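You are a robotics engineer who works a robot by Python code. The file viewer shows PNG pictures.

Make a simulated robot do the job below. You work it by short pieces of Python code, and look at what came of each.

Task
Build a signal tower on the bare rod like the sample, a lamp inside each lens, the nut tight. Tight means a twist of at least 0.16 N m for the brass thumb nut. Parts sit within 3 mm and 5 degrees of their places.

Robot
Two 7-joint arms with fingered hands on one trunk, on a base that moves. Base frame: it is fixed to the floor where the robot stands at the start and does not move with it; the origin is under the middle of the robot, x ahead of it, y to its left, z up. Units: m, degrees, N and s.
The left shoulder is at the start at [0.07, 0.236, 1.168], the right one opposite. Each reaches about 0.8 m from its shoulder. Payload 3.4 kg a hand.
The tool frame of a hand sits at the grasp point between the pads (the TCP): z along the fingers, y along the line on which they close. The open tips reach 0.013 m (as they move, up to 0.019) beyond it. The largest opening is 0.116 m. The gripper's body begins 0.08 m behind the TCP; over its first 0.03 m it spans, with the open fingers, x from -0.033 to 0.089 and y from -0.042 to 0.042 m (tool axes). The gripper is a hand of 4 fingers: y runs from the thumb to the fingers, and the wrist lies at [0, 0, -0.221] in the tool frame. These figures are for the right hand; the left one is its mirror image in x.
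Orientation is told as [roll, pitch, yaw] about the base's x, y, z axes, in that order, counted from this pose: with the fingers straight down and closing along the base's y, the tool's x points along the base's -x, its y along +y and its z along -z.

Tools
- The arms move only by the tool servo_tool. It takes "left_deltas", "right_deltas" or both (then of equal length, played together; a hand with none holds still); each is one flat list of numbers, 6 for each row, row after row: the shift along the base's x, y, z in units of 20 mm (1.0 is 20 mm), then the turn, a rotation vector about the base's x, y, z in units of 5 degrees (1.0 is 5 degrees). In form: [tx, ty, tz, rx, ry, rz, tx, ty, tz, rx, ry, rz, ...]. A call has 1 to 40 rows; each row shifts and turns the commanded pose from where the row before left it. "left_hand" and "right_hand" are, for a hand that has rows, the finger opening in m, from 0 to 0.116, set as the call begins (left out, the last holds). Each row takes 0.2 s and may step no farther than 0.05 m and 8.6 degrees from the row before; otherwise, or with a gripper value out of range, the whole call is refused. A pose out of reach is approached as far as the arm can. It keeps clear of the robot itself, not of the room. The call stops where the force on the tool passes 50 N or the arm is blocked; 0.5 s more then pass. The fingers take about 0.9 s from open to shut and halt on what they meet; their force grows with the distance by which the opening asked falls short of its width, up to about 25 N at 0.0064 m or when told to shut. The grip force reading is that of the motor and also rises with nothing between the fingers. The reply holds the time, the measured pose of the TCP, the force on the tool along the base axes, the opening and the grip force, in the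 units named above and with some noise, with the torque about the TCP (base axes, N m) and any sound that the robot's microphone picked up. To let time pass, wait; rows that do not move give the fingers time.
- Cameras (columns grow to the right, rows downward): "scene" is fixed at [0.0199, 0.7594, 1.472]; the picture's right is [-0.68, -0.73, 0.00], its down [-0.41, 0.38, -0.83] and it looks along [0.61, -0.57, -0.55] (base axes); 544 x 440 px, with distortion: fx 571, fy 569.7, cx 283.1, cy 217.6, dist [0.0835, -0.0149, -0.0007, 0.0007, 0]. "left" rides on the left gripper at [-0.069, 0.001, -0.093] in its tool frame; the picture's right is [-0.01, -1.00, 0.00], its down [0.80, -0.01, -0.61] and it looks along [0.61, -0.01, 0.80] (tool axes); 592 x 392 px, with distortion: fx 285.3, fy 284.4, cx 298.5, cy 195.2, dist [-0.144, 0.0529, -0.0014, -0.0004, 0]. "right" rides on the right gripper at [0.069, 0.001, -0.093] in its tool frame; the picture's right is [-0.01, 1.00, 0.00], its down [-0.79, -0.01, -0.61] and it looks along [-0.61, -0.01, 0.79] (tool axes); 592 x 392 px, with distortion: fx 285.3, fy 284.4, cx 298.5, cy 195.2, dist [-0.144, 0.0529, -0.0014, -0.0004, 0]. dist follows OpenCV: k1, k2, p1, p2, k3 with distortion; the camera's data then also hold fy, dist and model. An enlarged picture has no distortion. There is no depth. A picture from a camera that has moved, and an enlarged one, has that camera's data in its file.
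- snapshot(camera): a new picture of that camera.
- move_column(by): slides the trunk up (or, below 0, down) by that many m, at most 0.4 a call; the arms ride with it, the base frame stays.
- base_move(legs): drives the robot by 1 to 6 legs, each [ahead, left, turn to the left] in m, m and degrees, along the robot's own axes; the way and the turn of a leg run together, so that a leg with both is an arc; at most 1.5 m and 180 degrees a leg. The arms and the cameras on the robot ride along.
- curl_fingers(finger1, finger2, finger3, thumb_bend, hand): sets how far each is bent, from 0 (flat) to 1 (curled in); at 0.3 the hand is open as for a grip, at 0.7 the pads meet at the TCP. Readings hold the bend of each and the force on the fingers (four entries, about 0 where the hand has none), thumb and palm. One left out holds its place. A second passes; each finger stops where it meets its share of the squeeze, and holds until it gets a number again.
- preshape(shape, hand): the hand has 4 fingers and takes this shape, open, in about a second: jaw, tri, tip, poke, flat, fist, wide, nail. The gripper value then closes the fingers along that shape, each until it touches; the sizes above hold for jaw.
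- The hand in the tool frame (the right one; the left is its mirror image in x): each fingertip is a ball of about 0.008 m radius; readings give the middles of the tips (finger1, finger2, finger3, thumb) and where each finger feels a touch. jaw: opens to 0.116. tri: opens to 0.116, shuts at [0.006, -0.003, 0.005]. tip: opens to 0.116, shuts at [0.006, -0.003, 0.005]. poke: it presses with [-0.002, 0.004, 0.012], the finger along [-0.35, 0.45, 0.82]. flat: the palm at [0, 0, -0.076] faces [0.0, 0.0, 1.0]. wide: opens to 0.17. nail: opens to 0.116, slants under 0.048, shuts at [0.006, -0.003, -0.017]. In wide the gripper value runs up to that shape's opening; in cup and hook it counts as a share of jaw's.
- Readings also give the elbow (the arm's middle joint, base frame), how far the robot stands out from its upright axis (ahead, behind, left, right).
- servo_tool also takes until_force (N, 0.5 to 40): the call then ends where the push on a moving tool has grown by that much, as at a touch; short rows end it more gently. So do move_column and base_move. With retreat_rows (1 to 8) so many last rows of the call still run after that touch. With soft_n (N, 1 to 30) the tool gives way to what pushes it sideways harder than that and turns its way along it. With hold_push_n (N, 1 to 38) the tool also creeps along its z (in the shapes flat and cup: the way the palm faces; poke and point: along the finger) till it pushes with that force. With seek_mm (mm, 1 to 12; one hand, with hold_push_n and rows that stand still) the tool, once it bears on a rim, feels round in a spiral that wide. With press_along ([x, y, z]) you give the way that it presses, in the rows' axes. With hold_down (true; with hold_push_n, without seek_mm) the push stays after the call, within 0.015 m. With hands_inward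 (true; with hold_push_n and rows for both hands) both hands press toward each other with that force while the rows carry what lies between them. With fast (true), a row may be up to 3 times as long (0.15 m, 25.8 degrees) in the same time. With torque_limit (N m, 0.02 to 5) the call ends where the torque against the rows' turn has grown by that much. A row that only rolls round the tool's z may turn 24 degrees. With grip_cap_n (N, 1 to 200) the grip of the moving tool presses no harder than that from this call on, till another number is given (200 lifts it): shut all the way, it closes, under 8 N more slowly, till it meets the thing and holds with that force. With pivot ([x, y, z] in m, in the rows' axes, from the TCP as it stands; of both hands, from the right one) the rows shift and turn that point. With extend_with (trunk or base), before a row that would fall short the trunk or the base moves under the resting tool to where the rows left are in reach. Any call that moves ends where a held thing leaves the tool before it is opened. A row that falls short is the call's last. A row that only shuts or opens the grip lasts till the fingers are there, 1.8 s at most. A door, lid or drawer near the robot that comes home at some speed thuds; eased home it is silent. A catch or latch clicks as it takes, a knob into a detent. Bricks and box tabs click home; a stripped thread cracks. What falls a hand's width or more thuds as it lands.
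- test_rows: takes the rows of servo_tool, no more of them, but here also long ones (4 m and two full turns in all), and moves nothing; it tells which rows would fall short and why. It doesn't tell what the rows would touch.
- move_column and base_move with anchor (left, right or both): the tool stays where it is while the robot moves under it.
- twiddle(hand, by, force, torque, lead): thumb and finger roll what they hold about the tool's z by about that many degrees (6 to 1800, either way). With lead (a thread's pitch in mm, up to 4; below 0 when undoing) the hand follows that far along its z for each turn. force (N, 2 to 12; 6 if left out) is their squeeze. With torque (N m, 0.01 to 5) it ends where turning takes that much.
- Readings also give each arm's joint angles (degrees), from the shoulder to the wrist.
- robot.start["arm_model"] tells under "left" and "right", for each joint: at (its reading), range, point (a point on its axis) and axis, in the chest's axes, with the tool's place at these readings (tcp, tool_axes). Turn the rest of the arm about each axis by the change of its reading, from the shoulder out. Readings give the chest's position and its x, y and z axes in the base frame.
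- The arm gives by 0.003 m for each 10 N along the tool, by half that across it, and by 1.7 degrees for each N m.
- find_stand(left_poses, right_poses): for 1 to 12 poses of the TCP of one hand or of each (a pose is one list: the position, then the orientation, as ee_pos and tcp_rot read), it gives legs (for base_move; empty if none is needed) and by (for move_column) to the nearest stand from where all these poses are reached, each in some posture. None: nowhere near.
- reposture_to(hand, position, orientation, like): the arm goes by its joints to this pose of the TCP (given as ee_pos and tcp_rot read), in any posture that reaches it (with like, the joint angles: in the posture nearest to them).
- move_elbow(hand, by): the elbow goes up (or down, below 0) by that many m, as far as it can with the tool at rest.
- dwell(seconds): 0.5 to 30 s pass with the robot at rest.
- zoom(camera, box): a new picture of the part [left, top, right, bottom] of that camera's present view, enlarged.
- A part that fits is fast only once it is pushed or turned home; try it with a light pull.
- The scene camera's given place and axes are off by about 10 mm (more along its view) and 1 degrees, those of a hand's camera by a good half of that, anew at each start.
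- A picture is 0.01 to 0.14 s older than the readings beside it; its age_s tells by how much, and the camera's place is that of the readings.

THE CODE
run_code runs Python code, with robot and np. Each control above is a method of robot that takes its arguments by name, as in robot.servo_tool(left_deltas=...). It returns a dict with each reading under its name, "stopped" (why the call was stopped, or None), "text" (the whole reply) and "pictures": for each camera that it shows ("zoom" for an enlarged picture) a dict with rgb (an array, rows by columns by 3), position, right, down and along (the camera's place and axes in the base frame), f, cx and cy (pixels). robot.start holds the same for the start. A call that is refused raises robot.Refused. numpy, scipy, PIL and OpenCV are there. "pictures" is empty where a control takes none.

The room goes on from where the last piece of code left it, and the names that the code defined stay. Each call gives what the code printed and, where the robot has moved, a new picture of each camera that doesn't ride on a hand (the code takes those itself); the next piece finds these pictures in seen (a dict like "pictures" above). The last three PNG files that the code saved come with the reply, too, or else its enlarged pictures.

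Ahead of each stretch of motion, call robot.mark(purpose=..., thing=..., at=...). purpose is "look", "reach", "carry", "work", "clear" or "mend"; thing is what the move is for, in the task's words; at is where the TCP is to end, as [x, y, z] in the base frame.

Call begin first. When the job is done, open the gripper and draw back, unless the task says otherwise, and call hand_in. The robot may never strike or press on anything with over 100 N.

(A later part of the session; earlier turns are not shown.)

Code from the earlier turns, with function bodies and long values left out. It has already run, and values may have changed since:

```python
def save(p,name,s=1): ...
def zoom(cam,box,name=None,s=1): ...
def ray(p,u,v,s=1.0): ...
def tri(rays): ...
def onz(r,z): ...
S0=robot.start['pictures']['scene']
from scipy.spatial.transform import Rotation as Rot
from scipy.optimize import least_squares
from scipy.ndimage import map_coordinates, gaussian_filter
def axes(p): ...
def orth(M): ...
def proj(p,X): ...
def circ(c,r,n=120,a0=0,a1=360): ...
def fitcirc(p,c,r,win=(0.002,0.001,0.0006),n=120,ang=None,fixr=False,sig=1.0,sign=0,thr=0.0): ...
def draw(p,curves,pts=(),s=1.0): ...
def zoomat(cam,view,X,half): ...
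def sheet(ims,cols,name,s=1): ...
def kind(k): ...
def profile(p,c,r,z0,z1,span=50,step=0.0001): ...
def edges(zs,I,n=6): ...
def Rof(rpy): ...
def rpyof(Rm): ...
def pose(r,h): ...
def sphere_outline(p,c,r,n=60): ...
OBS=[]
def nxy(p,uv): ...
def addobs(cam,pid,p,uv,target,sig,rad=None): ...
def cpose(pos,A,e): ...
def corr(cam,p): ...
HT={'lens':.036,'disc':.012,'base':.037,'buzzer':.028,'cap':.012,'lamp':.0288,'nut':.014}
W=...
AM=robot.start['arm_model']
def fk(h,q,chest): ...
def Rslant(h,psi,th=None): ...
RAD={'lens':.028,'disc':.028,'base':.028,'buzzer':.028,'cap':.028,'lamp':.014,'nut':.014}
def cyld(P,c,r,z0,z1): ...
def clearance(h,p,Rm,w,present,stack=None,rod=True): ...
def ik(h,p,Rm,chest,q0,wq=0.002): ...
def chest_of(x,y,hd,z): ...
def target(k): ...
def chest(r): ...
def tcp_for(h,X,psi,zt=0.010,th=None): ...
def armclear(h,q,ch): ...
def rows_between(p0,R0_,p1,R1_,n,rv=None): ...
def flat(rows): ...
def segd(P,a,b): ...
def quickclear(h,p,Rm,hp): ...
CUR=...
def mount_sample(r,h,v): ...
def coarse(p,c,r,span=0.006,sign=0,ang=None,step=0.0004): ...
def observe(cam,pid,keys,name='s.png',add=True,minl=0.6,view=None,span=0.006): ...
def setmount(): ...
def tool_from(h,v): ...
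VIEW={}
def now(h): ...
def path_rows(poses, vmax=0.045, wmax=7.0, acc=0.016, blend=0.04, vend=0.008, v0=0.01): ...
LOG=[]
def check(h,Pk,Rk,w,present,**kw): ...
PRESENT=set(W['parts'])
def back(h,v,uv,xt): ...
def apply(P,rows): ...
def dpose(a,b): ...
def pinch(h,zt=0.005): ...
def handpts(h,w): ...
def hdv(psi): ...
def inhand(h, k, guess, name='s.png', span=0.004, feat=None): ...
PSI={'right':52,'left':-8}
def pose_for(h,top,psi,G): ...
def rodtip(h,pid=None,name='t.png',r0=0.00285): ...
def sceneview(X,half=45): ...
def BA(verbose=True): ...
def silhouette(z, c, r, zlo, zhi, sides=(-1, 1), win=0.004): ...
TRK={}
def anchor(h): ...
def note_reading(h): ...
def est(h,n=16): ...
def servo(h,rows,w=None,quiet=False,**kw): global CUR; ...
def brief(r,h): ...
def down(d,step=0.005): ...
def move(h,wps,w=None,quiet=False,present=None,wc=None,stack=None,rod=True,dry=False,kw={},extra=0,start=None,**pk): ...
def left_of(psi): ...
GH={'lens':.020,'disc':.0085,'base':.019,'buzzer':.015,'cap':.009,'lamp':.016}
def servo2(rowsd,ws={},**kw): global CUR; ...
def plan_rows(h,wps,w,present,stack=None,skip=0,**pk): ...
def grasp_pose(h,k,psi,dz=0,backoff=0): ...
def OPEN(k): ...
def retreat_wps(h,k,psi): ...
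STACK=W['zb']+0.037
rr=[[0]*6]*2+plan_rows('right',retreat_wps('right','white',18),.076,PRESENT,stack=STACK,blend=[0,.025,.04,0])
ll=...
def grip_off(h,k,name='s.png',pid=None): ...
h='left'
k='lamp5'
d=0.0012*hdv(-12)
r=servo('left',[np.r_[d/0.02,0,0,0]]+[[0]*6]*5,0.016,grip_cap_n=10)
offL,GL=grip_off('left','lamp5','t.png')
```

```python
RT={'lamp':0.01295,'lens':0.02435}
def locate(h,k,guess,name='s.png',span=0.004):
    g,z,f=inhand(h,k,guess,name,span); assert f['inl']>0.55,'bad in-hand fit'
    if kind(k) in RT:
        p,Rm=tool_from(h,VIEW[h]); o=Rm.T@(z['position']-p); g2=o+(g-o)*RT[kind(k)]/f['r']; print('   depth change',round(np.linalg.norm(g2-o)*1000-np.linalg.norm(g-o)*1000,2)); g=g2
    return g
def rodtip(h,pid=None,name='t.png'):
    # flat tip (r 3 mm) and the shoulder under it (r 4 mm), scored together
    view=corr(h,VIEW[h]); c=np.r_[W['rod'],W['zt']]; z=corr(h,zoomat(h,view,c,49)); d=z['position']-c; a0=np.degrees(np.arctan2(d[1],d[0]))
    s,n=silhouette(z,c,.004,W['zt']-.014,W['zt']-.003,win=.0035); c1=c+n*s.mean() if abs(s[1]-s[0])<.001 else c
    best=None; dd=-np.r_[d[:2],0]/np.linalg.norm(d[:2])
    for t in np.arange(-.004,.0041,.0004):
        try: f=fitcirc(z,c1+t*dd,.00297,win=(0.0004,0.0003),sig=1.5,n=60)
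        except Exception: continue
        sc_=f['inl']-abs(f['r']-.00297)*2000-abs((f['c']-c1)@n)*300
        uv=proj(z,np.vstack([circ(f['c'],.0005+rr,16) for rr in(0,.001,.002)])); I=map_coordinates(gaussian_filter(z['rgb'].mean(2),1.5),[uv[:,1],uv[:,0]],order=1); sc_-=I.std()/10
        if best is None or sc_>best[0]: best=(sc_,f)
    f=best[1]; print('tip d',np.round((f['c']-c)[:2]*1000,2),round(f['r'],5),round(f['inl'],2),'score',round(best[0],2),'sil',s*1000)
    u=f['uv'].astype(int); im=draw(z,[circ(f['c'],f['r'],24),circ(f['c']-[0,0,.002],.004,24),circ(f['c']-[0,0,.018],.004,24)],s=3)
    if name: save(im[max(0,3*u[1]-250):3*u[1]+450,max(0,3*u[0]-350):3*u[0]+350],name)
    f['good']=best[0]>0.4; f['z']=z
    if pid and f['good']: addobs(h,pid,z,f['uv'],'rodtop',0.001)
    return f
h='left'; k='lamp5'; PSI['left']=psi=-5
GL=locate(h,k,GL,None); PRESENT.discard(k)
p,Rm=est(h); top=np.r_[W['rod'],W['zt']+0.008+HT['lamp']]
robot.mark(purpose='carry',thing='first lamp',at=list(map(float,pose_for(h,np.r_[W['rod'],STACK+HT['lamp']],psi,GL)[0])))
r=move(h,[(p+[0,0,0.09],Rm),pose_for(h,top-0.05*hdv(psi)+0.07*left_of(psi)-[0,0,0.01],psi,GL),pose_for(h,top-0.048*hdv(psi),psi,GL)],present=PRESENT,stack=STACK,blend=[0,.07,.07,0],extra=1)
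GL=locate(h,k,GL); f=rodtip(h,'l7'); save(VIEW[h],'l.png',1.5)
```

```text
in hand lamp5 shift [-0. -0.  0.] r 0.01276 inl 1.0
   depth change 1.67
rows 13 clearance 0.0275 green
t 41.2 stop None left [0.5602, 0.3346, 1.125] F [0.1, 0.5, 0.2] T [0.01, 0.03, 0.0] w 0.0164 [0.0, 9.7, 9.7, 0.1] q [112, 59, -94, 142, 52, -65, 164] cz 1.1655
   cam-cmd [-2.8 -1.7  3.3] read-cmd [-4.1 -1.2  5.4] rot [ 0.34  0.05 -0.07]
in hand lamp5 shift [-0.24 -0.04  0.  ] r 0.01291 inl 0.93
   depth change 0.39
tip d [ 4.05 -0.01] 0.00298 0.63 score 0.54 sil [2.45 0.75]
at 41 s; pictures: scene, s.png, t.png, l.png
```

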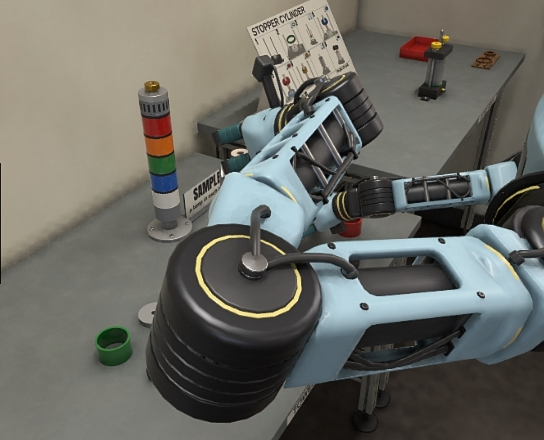

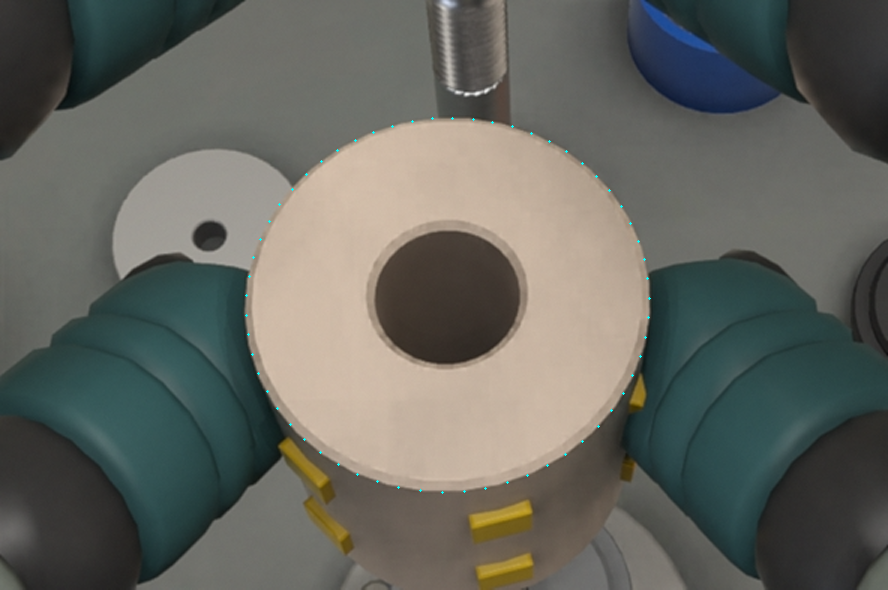

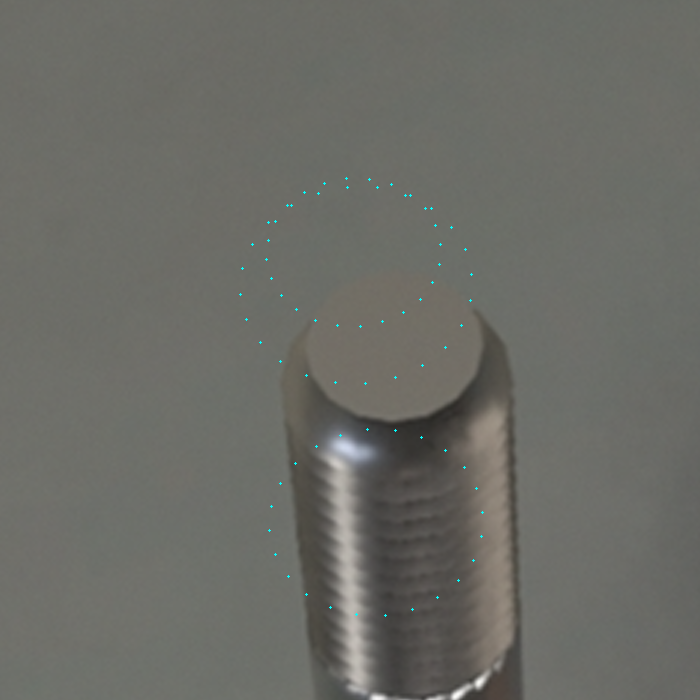

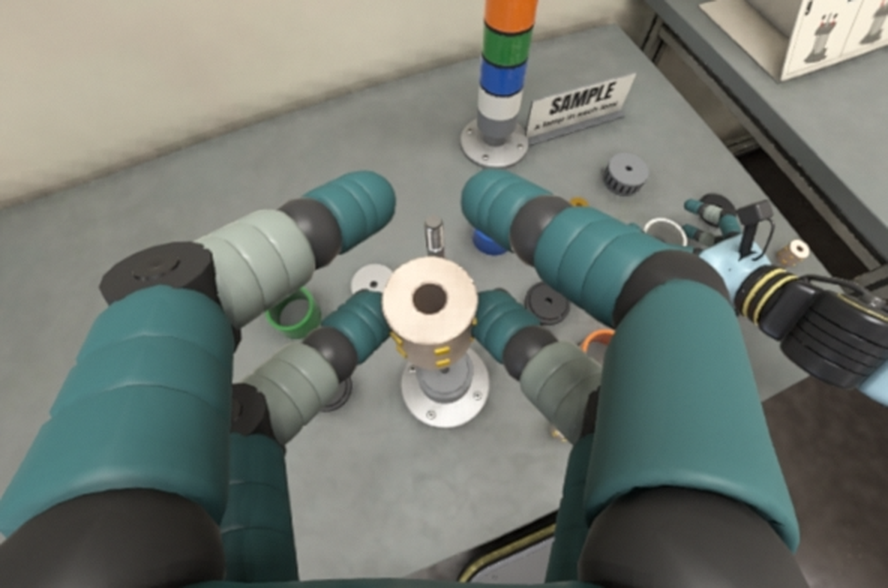

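```python
OBS[:]=[o for o in OBS if not(o['pid']=='l7')]
def rodtip(h,pid=None,name='t.png',span=0.004):
    view=corr(h,VIEW[h]); c=np.r_[W['rod'],W['zt']]; z=corr(h,zoomat(h,view,c,49)); d=z['position']-c; a0=np.degrees(np.arctan2(d[1],d[0]))
    img=np.sqrt(gaussian_filter(z['rgb'].mean(2).astype(float),1.2)+8)*16
    g=np.arange(-span,span+1e-9,0.00015); Gd=np.array([[x,y,0] for x in g for y in g])
    def samp(P): 
        uv=proj(z,(c+Gd[:,None,:]+P[None]).reshape(-1,3)); return map_coordinates(img,[uv[:,1],uv[:,0]],order=1,mode='nearest').reshape(len(Gd),len(P))
    ins=samp(np.vstack([circ([0,0,0],rr,14) for rr in(.0008,.0018,.0026)]))
    e=np.abs(samp(circ([0,0,0],.00275,25,a0-95,a0+95))-samp(circ([0,0,0],.0032,25,a0-95,a0+95)))
    sc_=np.sqrt(e).mean(1)-0.6*ins.std(1); c1=c+Gd[sc_.argmax()]
    f=fitcirc(z,c1,.00297,win=(0.0004,0.0003),sig=1.2,ang=np.linspace(a0-100,a0+100,50),fixr=True)
    f['good']=sc_.max()>1.8 and f['inl']>.8; f['z']=z
    print('tip d',np.round((f['c']-c)[:2]*1000,2),'inl',round(f['inl'],2),'score',round(sc_.max(),2),f['good'])
    u=f['uv'].astype(int); im=draw(z,[circ(f['c'],f['r'],24),circ(f['c']-[0,0,.002],.004,24),circ(f['c']-[0,0,.018],.004,24)],s=3)
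    if name: save(im[max(0,3*u[1]-250):3*u[1]+450,max(0,3*u[0]-350):3*u[0]+350],name)
    if pid and f['good']: addobs(h,pid,z,f['uv'],'rodtop',0.001)
    return f
f=rodtip(h,'l7')
oo=observe('left','l7',['buzzer','cap','disc3','lamp1','green'],name='s.png'); BA()
```

```text
tip d [ 0.2  -1.09] inl 1.0 score 4.98 True
buzzer d [-4.  0.] 0.00443 0.97 
cap d [-2.1 -1. ] 0.00468 0.97 
disc3 d [-2.4 -0.8] 0.00451 0.83 
lamp1 d [-3.5  0.4] 0.01298 0.78 
green d [-1.4 -0.8] 0.02437 0.7 
scene [-4.7339 10.586  -7.9195] [ 0.2976  0.502  -0.1806]
left [5.4036 4.7968 4.7389] [ 0.5703 -0.4478  0.778 ]
right [ 6.8121  4.5386 -7.6737] [0.2899 0.034  0.0483]
z0 0.7393919657047292 rod [0.6072 0.3325] 0.7794968706887775 1.077025409295703 sd [0.7175 0.4325 0.4371 0.7246 0.5438] rms 0.30130238032870843
   l0 [-0.  0. -0.] [ 0. -0. -0.]
   l2 [-0.1  0.3 -0.2] [ 0.09  0.03 -0.07]
   l6 [-0.2 -0.1 -0.1] [-0.    0.01 -0.  ]
   l7 [-0.3  0.8 -0.2] [-0.02 -0.04  0.07]
   r0 [ 0.  -0.1  0.4] [ 0.01  0.02 -0.04]
   r1 [-0.2  0.2  1.1] [ 0.06 -0.01 -0.02]
   r2 [ 0.2  0.5 -0. ] [ 0.04 -0.03 -0.01]
   r3 [-0.5  0.3 -0.1] [0.01 0.02 0.01]
   r4 [ 0.7 -1.3  0. ] [-0.04 -0.01  0.07]
   r5 [ 0.8 -0.7 -0.5] [-0.06 -0.06  0.01]
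   r6 [-0.3 -0.4 -0.2] [-0.01  0.01 -0.  ]
bad []
at 41 s; pictures: t.png, s.png
```

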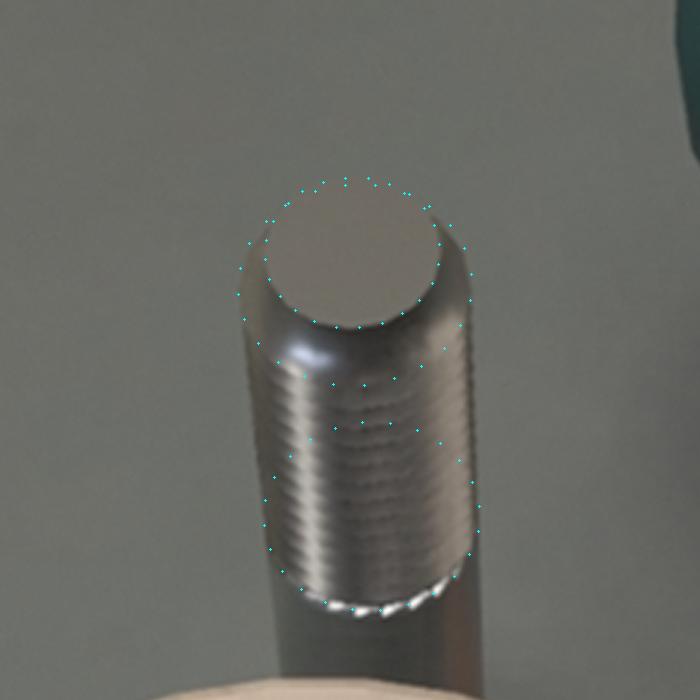

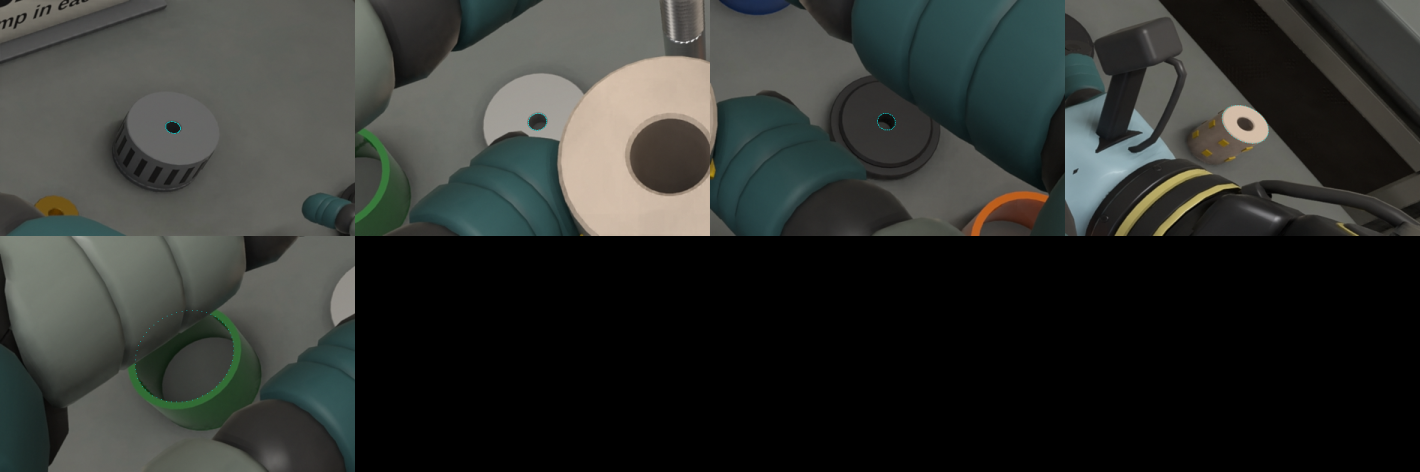

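```python
def ik_elbow(h,p,Rm,chs,q0,ze):
    rg=np.array(AM[h]['range'])
    def f(q):
        pp,RR,pts,_=fk(h,q,chs); return np.r_[(pp-p)*100,Rot.from_matrix(RR@Rm.T).as_rotvec()*20,(pts[3,2]-ze)*10]
    s=least_squares(f,np.clip(q0,rg[:,0]+.01,rg[:,1]-.01),bounds=(rg[:,0],rg[:,1])); return s.x,np.linalg.norm(s.fun[:6])
def occl(h,q,chs,X):
    p,Rm,pts,_=fk(h,q,chs); P=[]
    for a,b,r_ in((pts[1],pts[3],.06),(pts[3],pts[5],.05),(pts[5],pts[5]+Rm[:,2]*.1,.045)):
        P+=[np.r_[a*(1-t)+b*t,r_] for t in np.linspace(0,1,10)]
    P=np.array(P); return (segd(P[:,:3],S0['position'],np.array(X))-P[:,3]).min()
ch=chest(CUR); q=np.array(CUR['left_joint angles']); print(CUR['left_elbow'])
p,Rm=pose_for(h,top,psi,GL)
for ze in(1.2,1.15,1.1,1.05,1.0,.97):
    q,e=ik_elbow(h,p,Rm,ch,q,ze); print(ze,np.round(q),round(e,3),np.round(fk(h,q,ch)[2][3],3),'sight',round(occl(h,q,ch,np.r_[W['rod'],W['zt']]),3))
```

```text
[0.2171, 0.615, 1.2274]
1.2 [100.  53. -86. 131.  49. -65. 158.] 0.0 [0.257 0.604 1.2  ] sight -0.002
1.15 [ 82.  50. -68. 131.  45. -73. 151.] 0.0 [0.269 0.6   1.15 ] sight 0.006
1.1 [ 67.  45. -53. 131.  41. -80. 143.] 0.0 [0.28  0.585 1.1  ] sight 0.014
1.05 [ 55.  36. -41. 131.  35. -88. 133.] 0.0 [0.29  0.556 1.05 ] sight 0.024
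1.0 [ 45.  23. -30. 131.  27. -95. 121.] 0.0 [0.3   0.506 1.   ] sight 0.028
0.97 [  38.   12.  -24.  131.   19. -100.  110.] 0.0 [0.305 0.455 0.97 ] sight 0.028
at 41 s; pictures: none, as the robot has not moved
```

```python
CUR=robot.move_elbow(hand='left',by=-0.20); brief(CUR,'left'); print(CUR['left_elbow'])
print('cam-cmd',dpose(now(h),TRK[h]['cmd']),'read-cmd',dpose(pose(CUR,h),TRK[h]['cmd']))
GL=locate(h,k,GL); f=rodtip(h,'l8')
```

```text
t 43.0 stop None left [0.5609, 0.3329, 1.1238] F [0.2, -0.2, -0.5] T [0.02, -0.02, 0.0] w 0.0164 [0.0, 12.7, 12.7, 0.2] q [46, 34, -32, 142, 35, -96, 131] cz 1.1682
[0.2728, 0.5488, 1.0249]
cam-cmd (array([-2.25, -1.56,  2.41]), array([ 0.01,  0.21, -0.18])) read-cmd (array([-3.36, -2.88,  4.22]), array([ 0.04,  0.1 , -0.11]))
in hand lamp5 shift [-0.14 -0.22  0.  ] r 0.01295 inl 0.93
   depth change -0.02
tip d [ 0.28 -0.19] inl 1.0 score 4.89 True
at 43 s; pictures: scene, s.png, t.png
```

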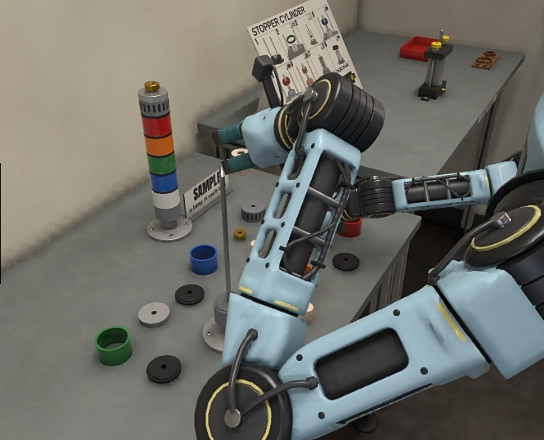

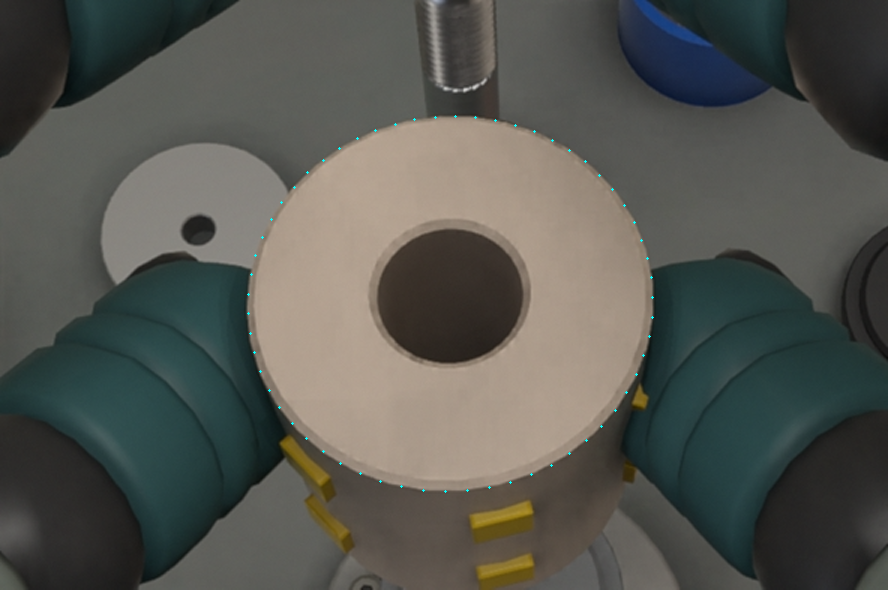

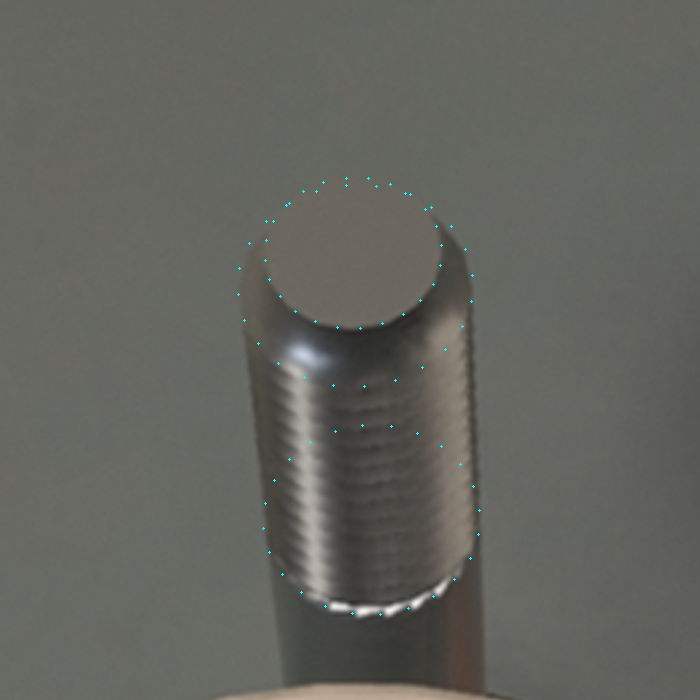

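```python
def shaft_offset(h,X,zlo,zhi):
    # sideways offset of the rod's shaft (seen by the hand camera) from a vertical line through X
    view=corr(h,VIEW[h]); z=corr(h,zoomat(h,view,np.r_[X[:2],(zlo+zhi)/2],49)); s,n=silhouette(z,X,.004,zlo,zhi,win=.003); return s,n,z
def align_report(h,k,G,sil=(-.026,-.016)):
    p,Rm=now(h); tp=p+Rm@G; rt=np.r_[W['rod'],W['zt']]; H_=HT[kind(k)]; r_={'lamp':.01295}.get(kind(k),.02785)
    print('model top-rod',np.round((tp-rt-[0,0,H_])*1000,2),' tracked',np.round((est(h)[0]+est(h)[1]@G-rt-[0,0,H_])*1000,2))
    z=sceneview(rt+[0,0,.01],45); s,n=silhouette(z,rt,r_,tp[2]+sil[0],tp[2]+sil[1]); print('scene: part outline off rod',s*1000,'along',n,'model',round((tp-rt)@n*1000,2))
    save(draw(z,[circ(tp,r_,60),circ(tp-[0,0,H_],r_,60),circ(rt,.003,20)],s=2),'u.png')
    if kind(k)=='lamp':
        s2,n2,z2=shaft_offset(h,tp,W['zt']-.09,W['zt']-.05); print('hand: shaft off lamp axis',s2*1000,'along',n2)
        save(draw(z2,[circ(tp,r_,60),circ(tp-[0,0,H_],r_,60),circ(np.r_[tp[:2],W['zt']-.07],.004,20)],s=1.5),'t.png')
    return s,n
def over_tip(h,k,G,tip,gap=0.004):
    p,Rm=tool_from(h,VIEW[h]); d=tip+[0,0,gap+HT[kind(k)]]-(p+Rm@G); e=est(h); print('shift',d*1000)
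    return move(h,[(e[0]+d,e[1])],vmax=.025,acc=.01,vend=.004,extra=1)
r=over_tip(h,k,GL,f['c']); GL=locate(h,k,GL,None); align_report(h,k,GL)
```

```text
shift [49.0482 -2.6272 -4.8029]
t 44.5 stop None left [0.6104, 0.3321, 1.1166] F [0.5, 0.0, 0.0] T [-0.03, 0.03, 0.02] w 0.0164 [0.0, 14.5, 14.5, 0.0] q [48, 30, -35, 132, 31, -90, 128] cz 1.1682
   cam-cmd [-2.2 -2.4  2.7] read-cmd [-2.9 -1.1  1.8] rot [ 0.19  0.06 -0.08]
in hand lamp5 shift [-0.05 -0.19  0.  ] r 0.01297 inl 0.99
   depth change -0.14
model top-rod [ 0.24 -1.25  4.43]  tracked [0.25 0.58 3.69]
scene: part outline off rod [2.95 0.1 ] along [-0.5947 -0.8039  0.    ] model 0.86
hand: shaft off lamp axis [0.4  0.35] along [ 0.0203 -0.9998  0.    ]
at 45 s; pictures: scene, u.png, t.png
```

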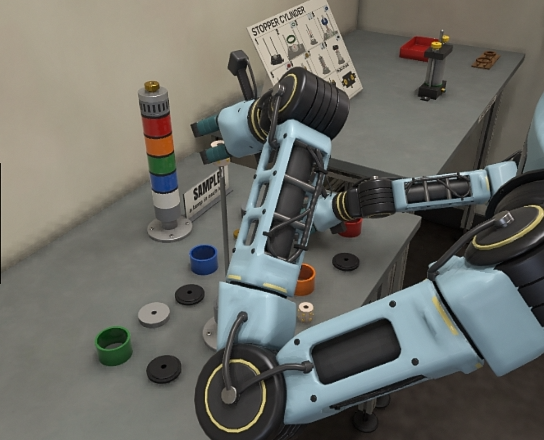

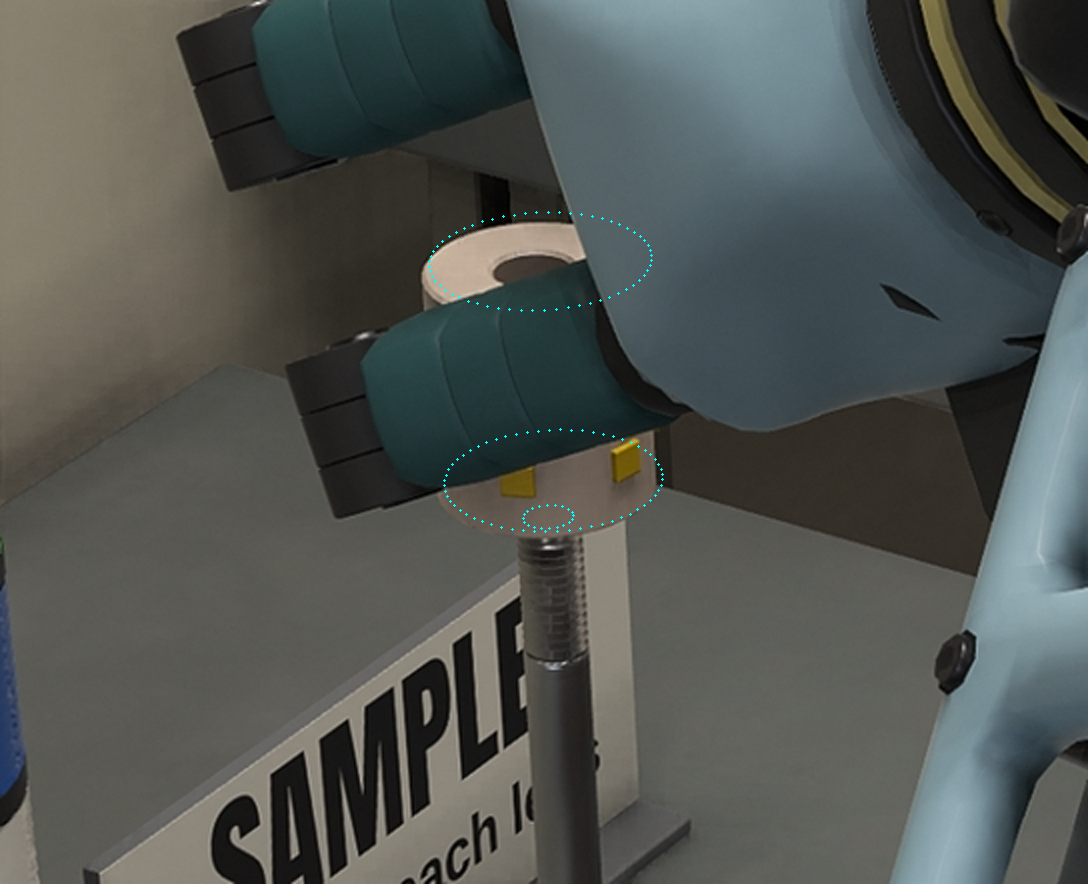

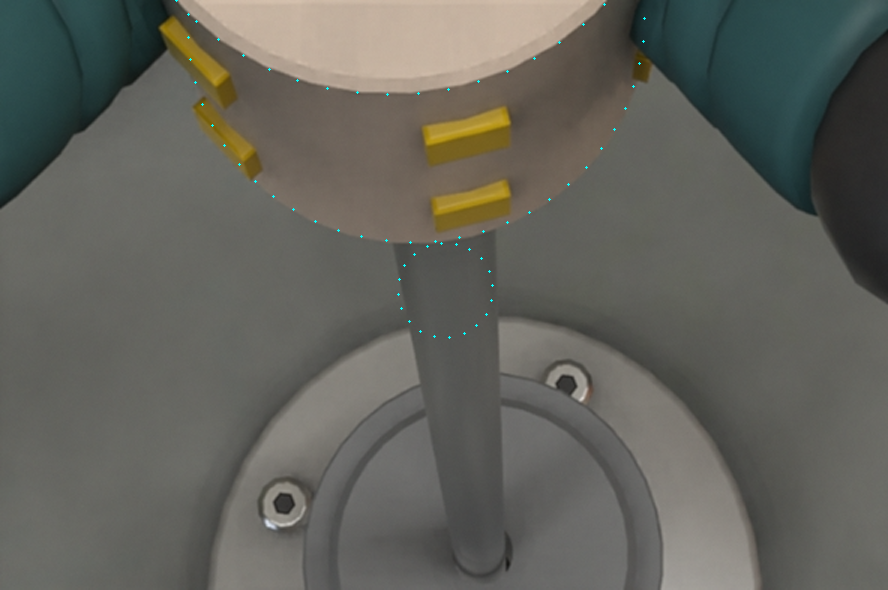

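```python
def thread(h,k,corr_xy=(0,0),depth=0.016):
    rows=[np.r_[corr_xy[0]/0.02,corr_xy[1]/0.02,-0.002/0.02,0,0,0]]+down(0.006,0.002)+down(depth-0.008,0.004)
    r=servo(h,rows,until_force=4); return r['stopped'] is None
def rod_in_hole(h,k,G,name='s.png'):
    # sideways offset of the rod above the part from the part's axis
    p,Rm=now(h); tp=p+Rm@G; s,n,z=shaft_offset(h,tp,tp[2]+.004,tp[2]+.016); print('rod off axis',s*1000,'along',n); return s,n
ok=thread(h,k,(0,-0.0003)); G3=locate(h,k,GL,'s.png')
if ok and np.linalg.norm(G3-GL)<0.001:
    p,Rm=est(h); bot=(p+Rm@GL)[2]-HT['lamp']; print('bottom',bot)
    r=move(h,[(p+[-0.0005,-0.0005,-(bot-STACK-0.008)],Rm)],present=PRESENT,stack=STACK,vmax=.02,acc=.008,vend=.004,v0=.005,extra=2)
    G3=locate(h,k,GL,'s.png'); rod_in_hole(h,k,G3); p,Rm=now(h); print('top',p+Rm@G3,'tracked',est(h)[0]+est(h)[1]@G3)
```

```text
t 46.2 stop None left [0.61, 0.3314, 1.1018] F [0.1, 0.1, -0.9] T [-0.03, 0.0, 0.01] w 0.0164 [0.0, 16.4, 16.3, 0.1] q [46, 31, -36, 132, 29, -88, 128] cz 1.1682
   cam-cmd [-0.5 -1.5  2. ] read-cmd [-3.3 -1.5  3. ] rot [ 0.26  0.06 -0.06]
in hand lamp5 shift [-0.05 -0.07  0.  ] r 0.01295 inl 0.98
   depth change -0.01
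bottom 1.0648049150832937
rows 14 clearance 0.0037 rod
t 49.4 stop None left [0.6101, 0.33, 0.8604] F [-0.7, 1.48, 0.61] T [0.02, 0.02, -0.03] w 0.0164 [0.0, 20.4, 18.5, 0.0] q [15, 37, -48, 119, -2, -50, 135] cz 1.1669
   cam-cmd [-1.6 -1.8  1. ] read-cmd [-2.7 -2.4  2.4] rot [ 0.21  0.05 -0.02]
in hand lamp5 shift [-0.17  0.16  0.  ] r 0.01299 inl 0.91
   depth change -0.38
rod off axis [-0.75 -0.7 ] along [ 0.026  -0.9997  0.    ]
top [0.6072 0.3313 0.8521] tracked [0.6067 0.3322 0.8531]
at 49 s; pictures: scene, s.png
```

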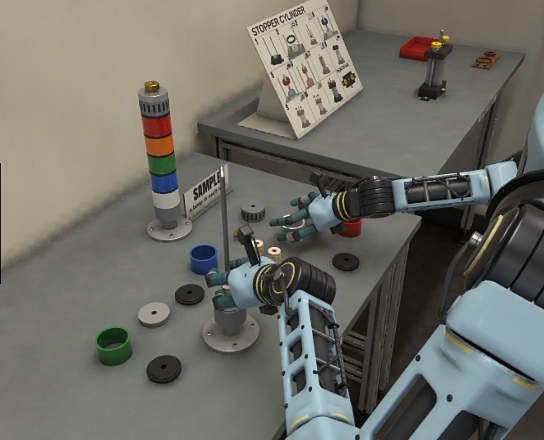

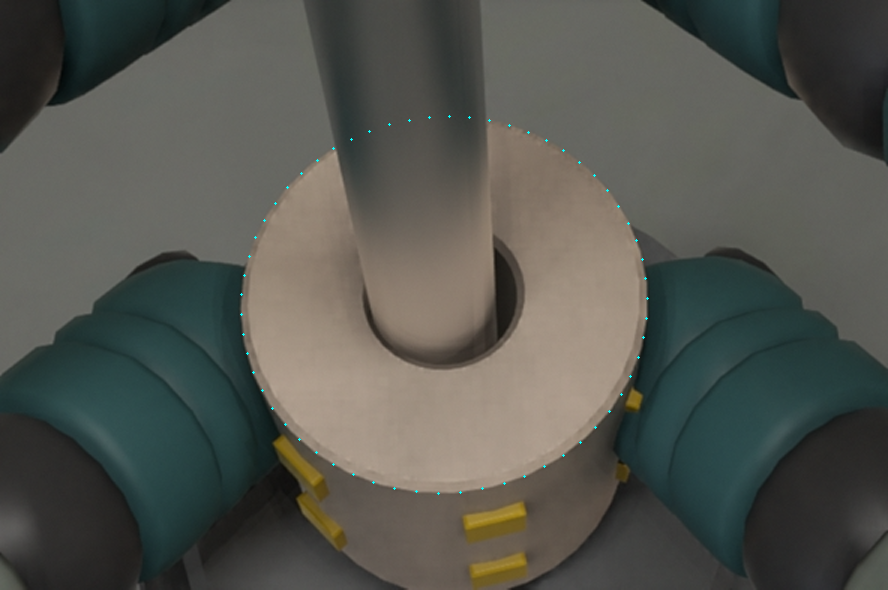

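```python
def settle(h,gap,corr_xy=(0,0),over=0.002,f=3):
    n=max(1,int(round((gap-0.002)/0.002))); rows=[np.r_[corr_xy[0]/n/0.02,corr_xy[1]/n/0.02,-(gap-0.002)/n/0.02,0,0,0]]*n+down(0.002+over,0.001)
    r=servo(h,rows+[[0]*6]*2,until_force=f); return r
r=settle(h,0.0075,(-0.0003,0.0008),over=0.001); G3=locate(h,k,G3,'s.png'); p,Rm=now(h); print('top',p+Rm@G3,'expected',STACK+HT['lamp'])
```

```text
t 51.6 stop None left [0.6116, 0.3317, 0.8519] F [-0.03, 0.12, -0.02] T [0.02, -0.01, -0.02] w 0.0161 [0.0, 21.4, 21.3, 0.0] q [14, 37, -48, 117, -3, -49, 136] cz 1.1669
   cam-cmd [ 0.1 -2.4  1.9] read-cmd [-0.9 -1.5  2.4] rot [ 0.2  -0.02 -0.06]
in hand lamp5 shift [ 0.07 -0.2   0.  ] r 0.01295 inl 0.88
   depth change -0.0
top [0.6087 0.3313 0.8445] expected 0.8448167646290338
at 52 s; pictures: scene, s.png
```

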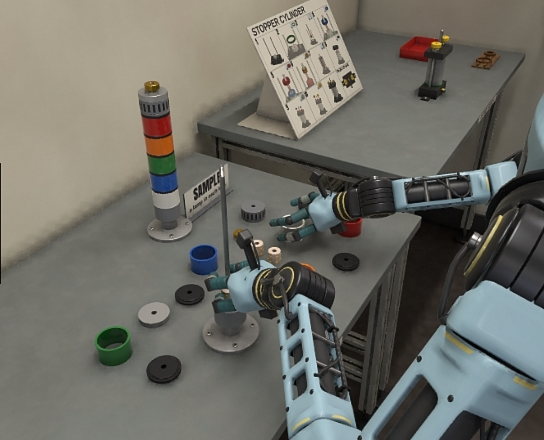

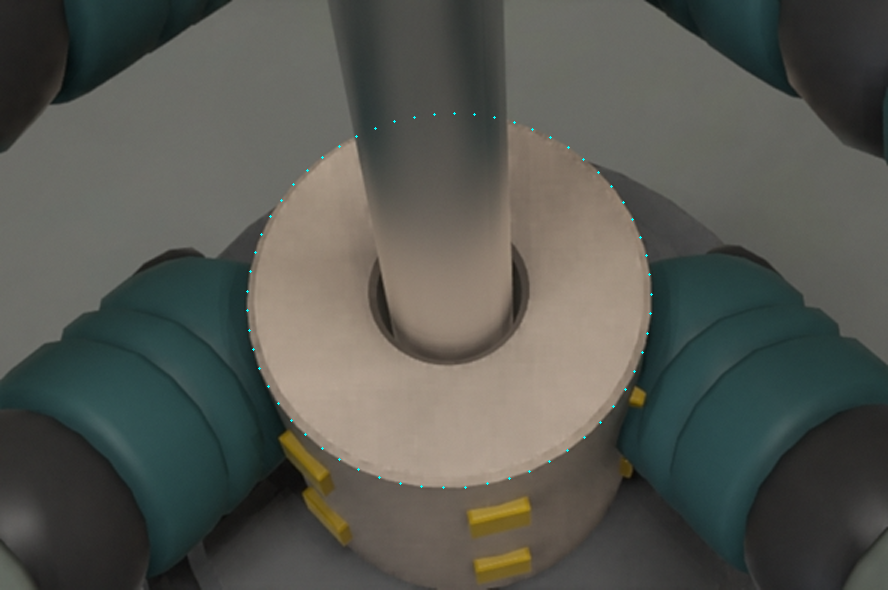

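```python
def retreat_wps(h,k,psi,dz=0.0,up=0.022):
    p,Rm=est(h); a=(p-0.07*hdv(PSI[h])+[0,0,up],Rm)
    return [a,grasp_pose(h,k,psi,0.065,0.015),grasp_pose(h,k,psi,dz)]
def OPEN(k): return 2*RAD[kind(k)]+0.018
ll=[[0]*6]*2+plan_rows('left',retreat_wps('left','disc5',-10,0.008),.074,PRESENT,stack=STACK,blend=[0,.025,.04,0],vmax=.035)
rr=[np.r_[-0.0008*hdv(18)/0.02,0,0,0]]
robot.mark(purpose='reach',thing='black disc and white lens',at=list(map(float,grasp_pose('left','disc5',-10)[0])))
r=servo2({'left':ll,'right':rr},{'left':.074,'right':.0495})
offR,GR=grip_off('right','white','s.png'); offL,GL=grip_off('left','disc5','t.png','l9'); print(r['right_fingertips'],r['right_touch'])
z=sceneview(np.r_[W['rod'],STACK],45); save(draw(z,[circ(np.r_[W['rod'],STACK+HT['lamp']],.01295,40),circ(np.r_[W['rod'],STACK-.003],.02785,60)],s=2),'u.png')
```

```text
left rows 9 clearance 0.0096 disc5
t 55.4 stop None left [0.6207, 0.4667, 0.7745] F [-0.1, 1.2, 0.1] T [-0.03, 0.0, 0.0] w 0.0735 [0.0, 0.1, 0.1, 0.1] q [19, 51, -51, 96, 13, -14, 129] cz 1.1668
   cam-cmd [-1.1  0.7  1.1] read-cmd [-0.7  1.   1.7]
t 55.4 stop None right [0.759, 0.0429, 0.7786] F [0.2, 0.1, -0.1] T [0.0, -0.02, 0.03] w 0.0499 [0.0, 3.7, 3.7, 0.1] q [7, 38, -34, 99, -11, -36, 147] cz 1.1668
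   cam-cmd [-0.4  0.2  0.6] read-cmd [ 0.6 -2.2  0.9]
white d [-1.1  0.2] 0.02455 1.0 
right white ahead -1.0 left -0.0 top above pinch 16.1
disc5 d [-0.7 -0.3] 0.0046 0.87 
left disc5 ahead -1.1 left -2.3 top above pinch -3.6
[[0.0185, 0.0334, 0.0055], [-0.0186, 0.0344, 0.0048], [-0.0187, -0.0347, 0.0046], [0.0193, -0.0334, 0.0054]] [None, [-0.0182, 0.0279, 0.0049], [-0.0188, -0.028, 0.0041], None]
at 55 s; pictures: scene, s.png, t.png, u.png
```

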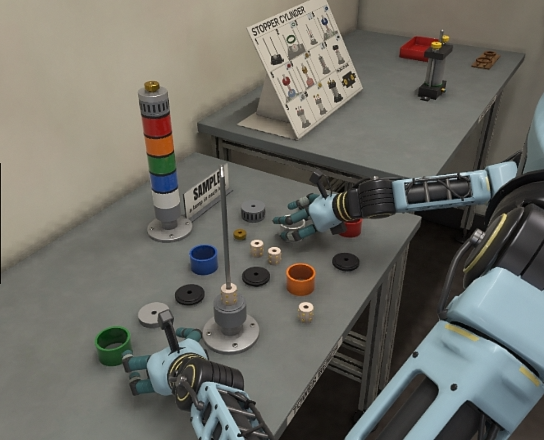

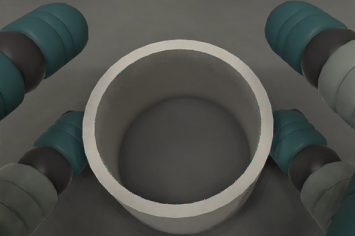

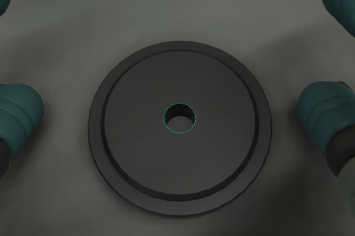

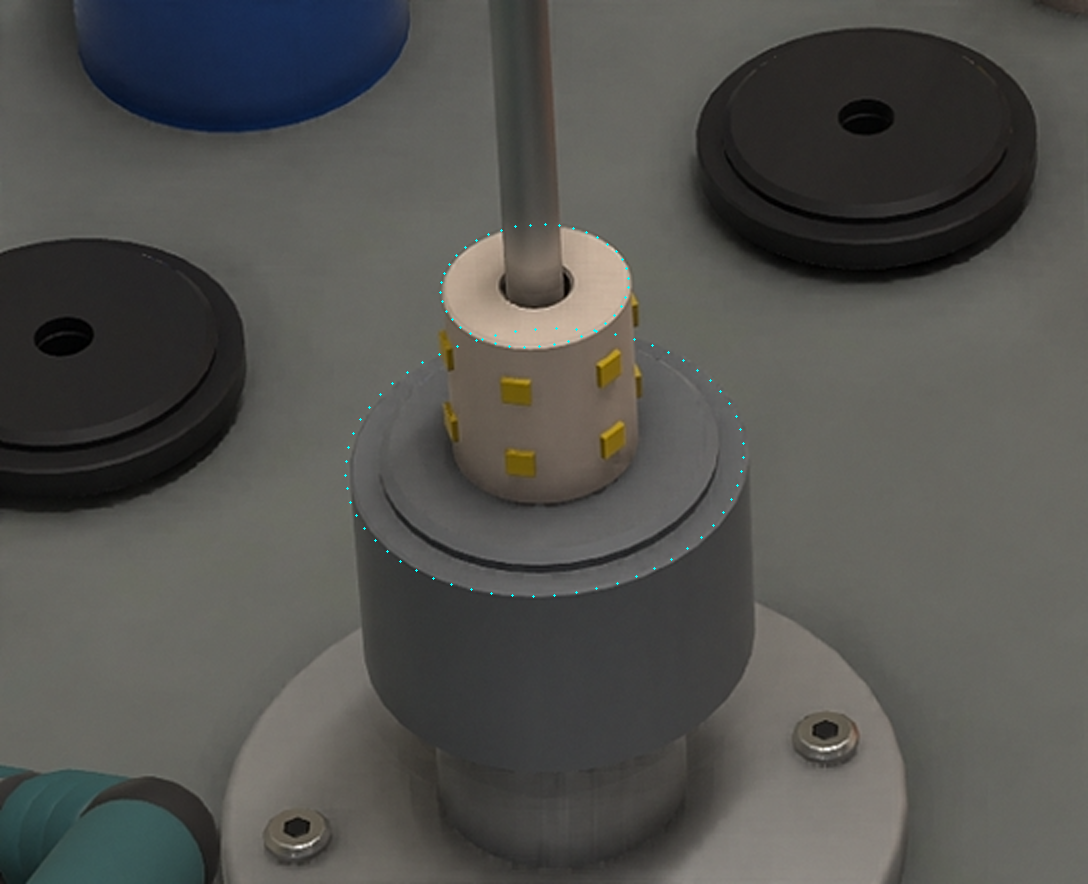

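```python
h='right'; k='white'; psi=PSI[h]
GR=locate(h,k,GR,None); PRESENT.discard(k)
def carry_rows(h,k,G,gap,back=0.0,lift=0.09):
    psi=PSI[h]; p,Rm=est(h); H_=HT[kind(k)]; top=np.r_[W['rod'],W['zt']+gap+H_]
    end=pose_for(h,top-back*hdv(psi),psi,G); cur=p+Rm@G; u=np.r_[cur[:2]-(top-back*hdv(psi))[:2],0]; dist=np.linalg.norm(u); u/=dist
    mid=pose_for(h,top-back*hdv(psi)+min(0.085,0.8*dist)*u+[0,0,0.012],psi,G)
    rows,Pk,Rk=path_rows([(p,Rm),(p+[0,0,lift],Rm),mid,end],blend=[0,.07,.05,0],vend=.006)
    c=check(h,Pk,Rk,2*RAD[kind(k)]-.006,PRESENT,stack=STACK); T=np.array([a+b@G for a,b in zip(Pk,Rk)]); 
    Td=np.vstack([T[:-1]*(1-t)+T[1:]*t for t in np.linspace(0,1,5)])
    dr=np.linalg.norm(Td[:,:2]-W['rod'],axis=1)-RAD[kind(k)]-.004; dz=Td[:,2]-H_-W['zt']; pc=np.maximum(dr,dz).min()
    print('carry rows',len(rows),'hand clearance',round(c[0],4),c[1],'part clearance',round(pc,4)); assert c[0]>0.003 and pc>0.003
    return list(rows),end
def lens_down(h,k,G,seat):
    a,end=carry_rows(h,k,G,0.012); b,Pk,Rk=path_rows([end,pose_for(h,np.r_[W['rod'],seat+0.003+0.005+HT['lens']],PSI[h],G)],vmax=.03,acc=.01,vend=.004,v0=.005)
    print(check(h,Pk,Rk,.05,PRESENT,stack=STACK))
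    robot.mark(purpose='carry',thing=k+' lens',at=list(map(float,pose_for(h,np.r_[W['rod'],seat+HT['lens']],PSI[h],G)[0])))
    return servo2({h:a+list(b)+[[0]*6]})
r=lens_down(h,k,GR,STACK-0.003)
GR=locate(h,k,GR,'s.png')
def lens_report(h,k,G,lowtop):
    p,Rm=now(h); tp=p+Rm@G; view=corr(h,VIEW[h]); z=corr(h,zoomat(h,view,tp-[0,0,.015],120)); out={}
    fl=fitcirc(z,coarse(z,np.r_[W['rod'],lowtop+HT['lamp']],.01295,.003,-1),.01295,win=(.001,.0006),sign=-1); print('lamp off lens',np.round((fl['c']-tp)*1000,2),round(fl['r'],5),round(fl['inl'],2))
    s,n=silhouette(z,tp,.004,lowtop+.034,lowtop+.05,win=.003); print('rod off lens',s*1000,'along',n)
    save(draw(z,[circ(tp,.02435,60),circ(tp-[0,0,.036],.02435,60),circ(fl['c'],fl['r'],30),circ(np.r_[fl['c'][:2],lowtop],.0224,60)],s=1.8),'s.png')
    zs=sceneview(tp-[0,0,.03],45); rt=np.r_[W['rod'],0]
    s1,n1=silhouette(zs,rt,.02785,tp[2]-.034,tp[2]-.026,win=.003); s0,_=silhouette(zs,rt,.02785,lowtop-.028,lowtop-.012,win=.003); print('scene: lens',s1*1000,'below',s0*1000,'along',n1,'model',round((tp-rt)@n1*1000,2),'gap',round((tp[2]-.036-lowtop)*1000,1))
    save(draw(zs,[circ(tp,.02785,60),circ(tp-[0,0,.036],.02785,60),circ(np.r_[W['rod'],lowtop-.003],.02785,60)],s=2),'u.png')
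    return fl['c']-tp,tp
dl,tp=lens_report(h,k,GR,STACK)
```

```text
in hand white shift [0.   0.02 0.  ] r 0.02454 inl 1.0
   depth change -0.98
carry rows 14 hand clearance 0.028 rod part clearance 0.012
(np.float64(0.016500237817000316), 'rod')
t 61.4 stop None right [0.611, 0.337, 0.857] F [0.5, 0.0, 0.4] T [-0.03, 0.03, 0.01] w 0.0497 [0.0, 6.3, 6.4, 0.1] q [31, 19, -64, 102, 0, -48, 132] cz 1.1677
   cam-cmd [-1.1  0.5 -1.7] read-cmd [-0.1 -1.4 -1.3]
in hand white shift [ 0.47 -0.04  0.  ] r 0.02437 inl 0.92
   depth change -0.11
lamp off lens [ 0.03  0.56 -9.97] 0.01298 0.73
rod off lens [0.5 0.3] along [ 0.8715 -0.4904  0.    ]
scene: lens [0.65 0.55] below [0.65 0.55] along [-0.5947 -0.8039  0.    ] model -0.46 gap 2.8
at 61 s; pictures: scene, s.png, u.png
```

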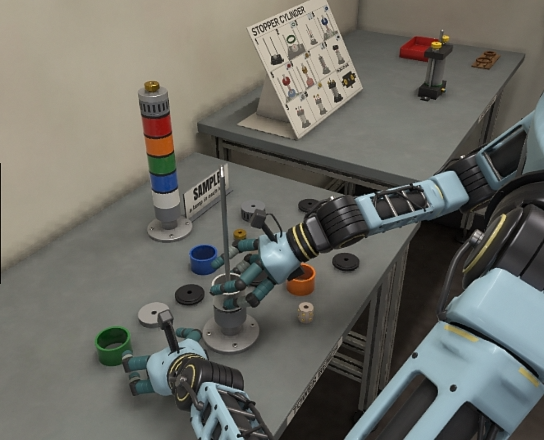

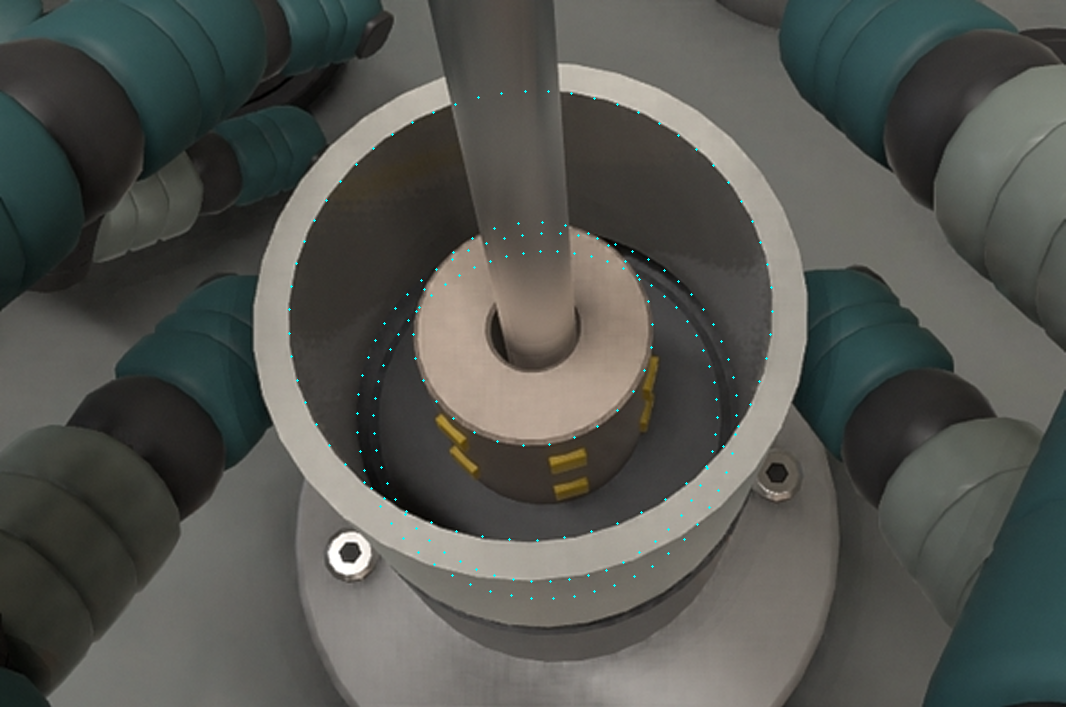

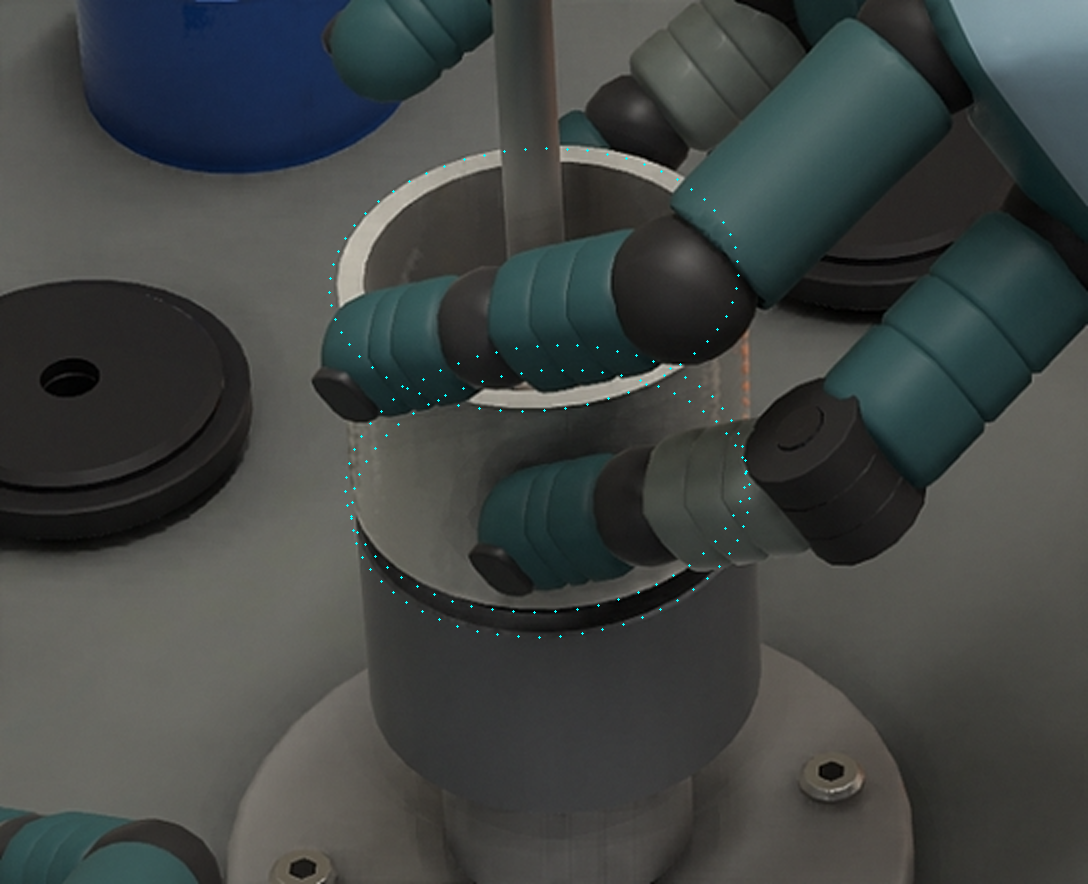

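```python
r=settle(h,0.005,(-0.0005*left_of(psi))[:2],over=0.0015)
GR=locate(h,k,GR,None); dl,tp=lens_report(h,k,GR,STACK)
```

```text
t 63.2 stop None right [0.6114, 0.3367, 0.8518] F [-0.22, -0.49, 2.18] T [-0.02, -0.01, 0.0] w 0.0495 [0.0, 7.4, 7.2, 0.0] q [31, 19, -64, 101, 0, -47, 132] cz 1.1678
   cam-cmd [-1.6 -0.7 -0.7] read-cmd [-0.1 -1.4 -0. ] rot [ 0.    0.16 -0.26]
in hand white shift [-0.02  0.54  0.  ] r 0.02437 inl 0.93
   depth change -0.09
lamp off lens [-0.97  0.65 -4.52] 0.01298 0.88
rod off lens [-0.75 -0.8 ] along [ 0.877  -0.4805  0.    ]
scene: lens [0.35 0.05] below [0.35 0.3 ] along [-0.5947 -0.8039  0.    ] model 0.32 gap -2.7
at 63 s; pictures: scene, s.png, u.png
```

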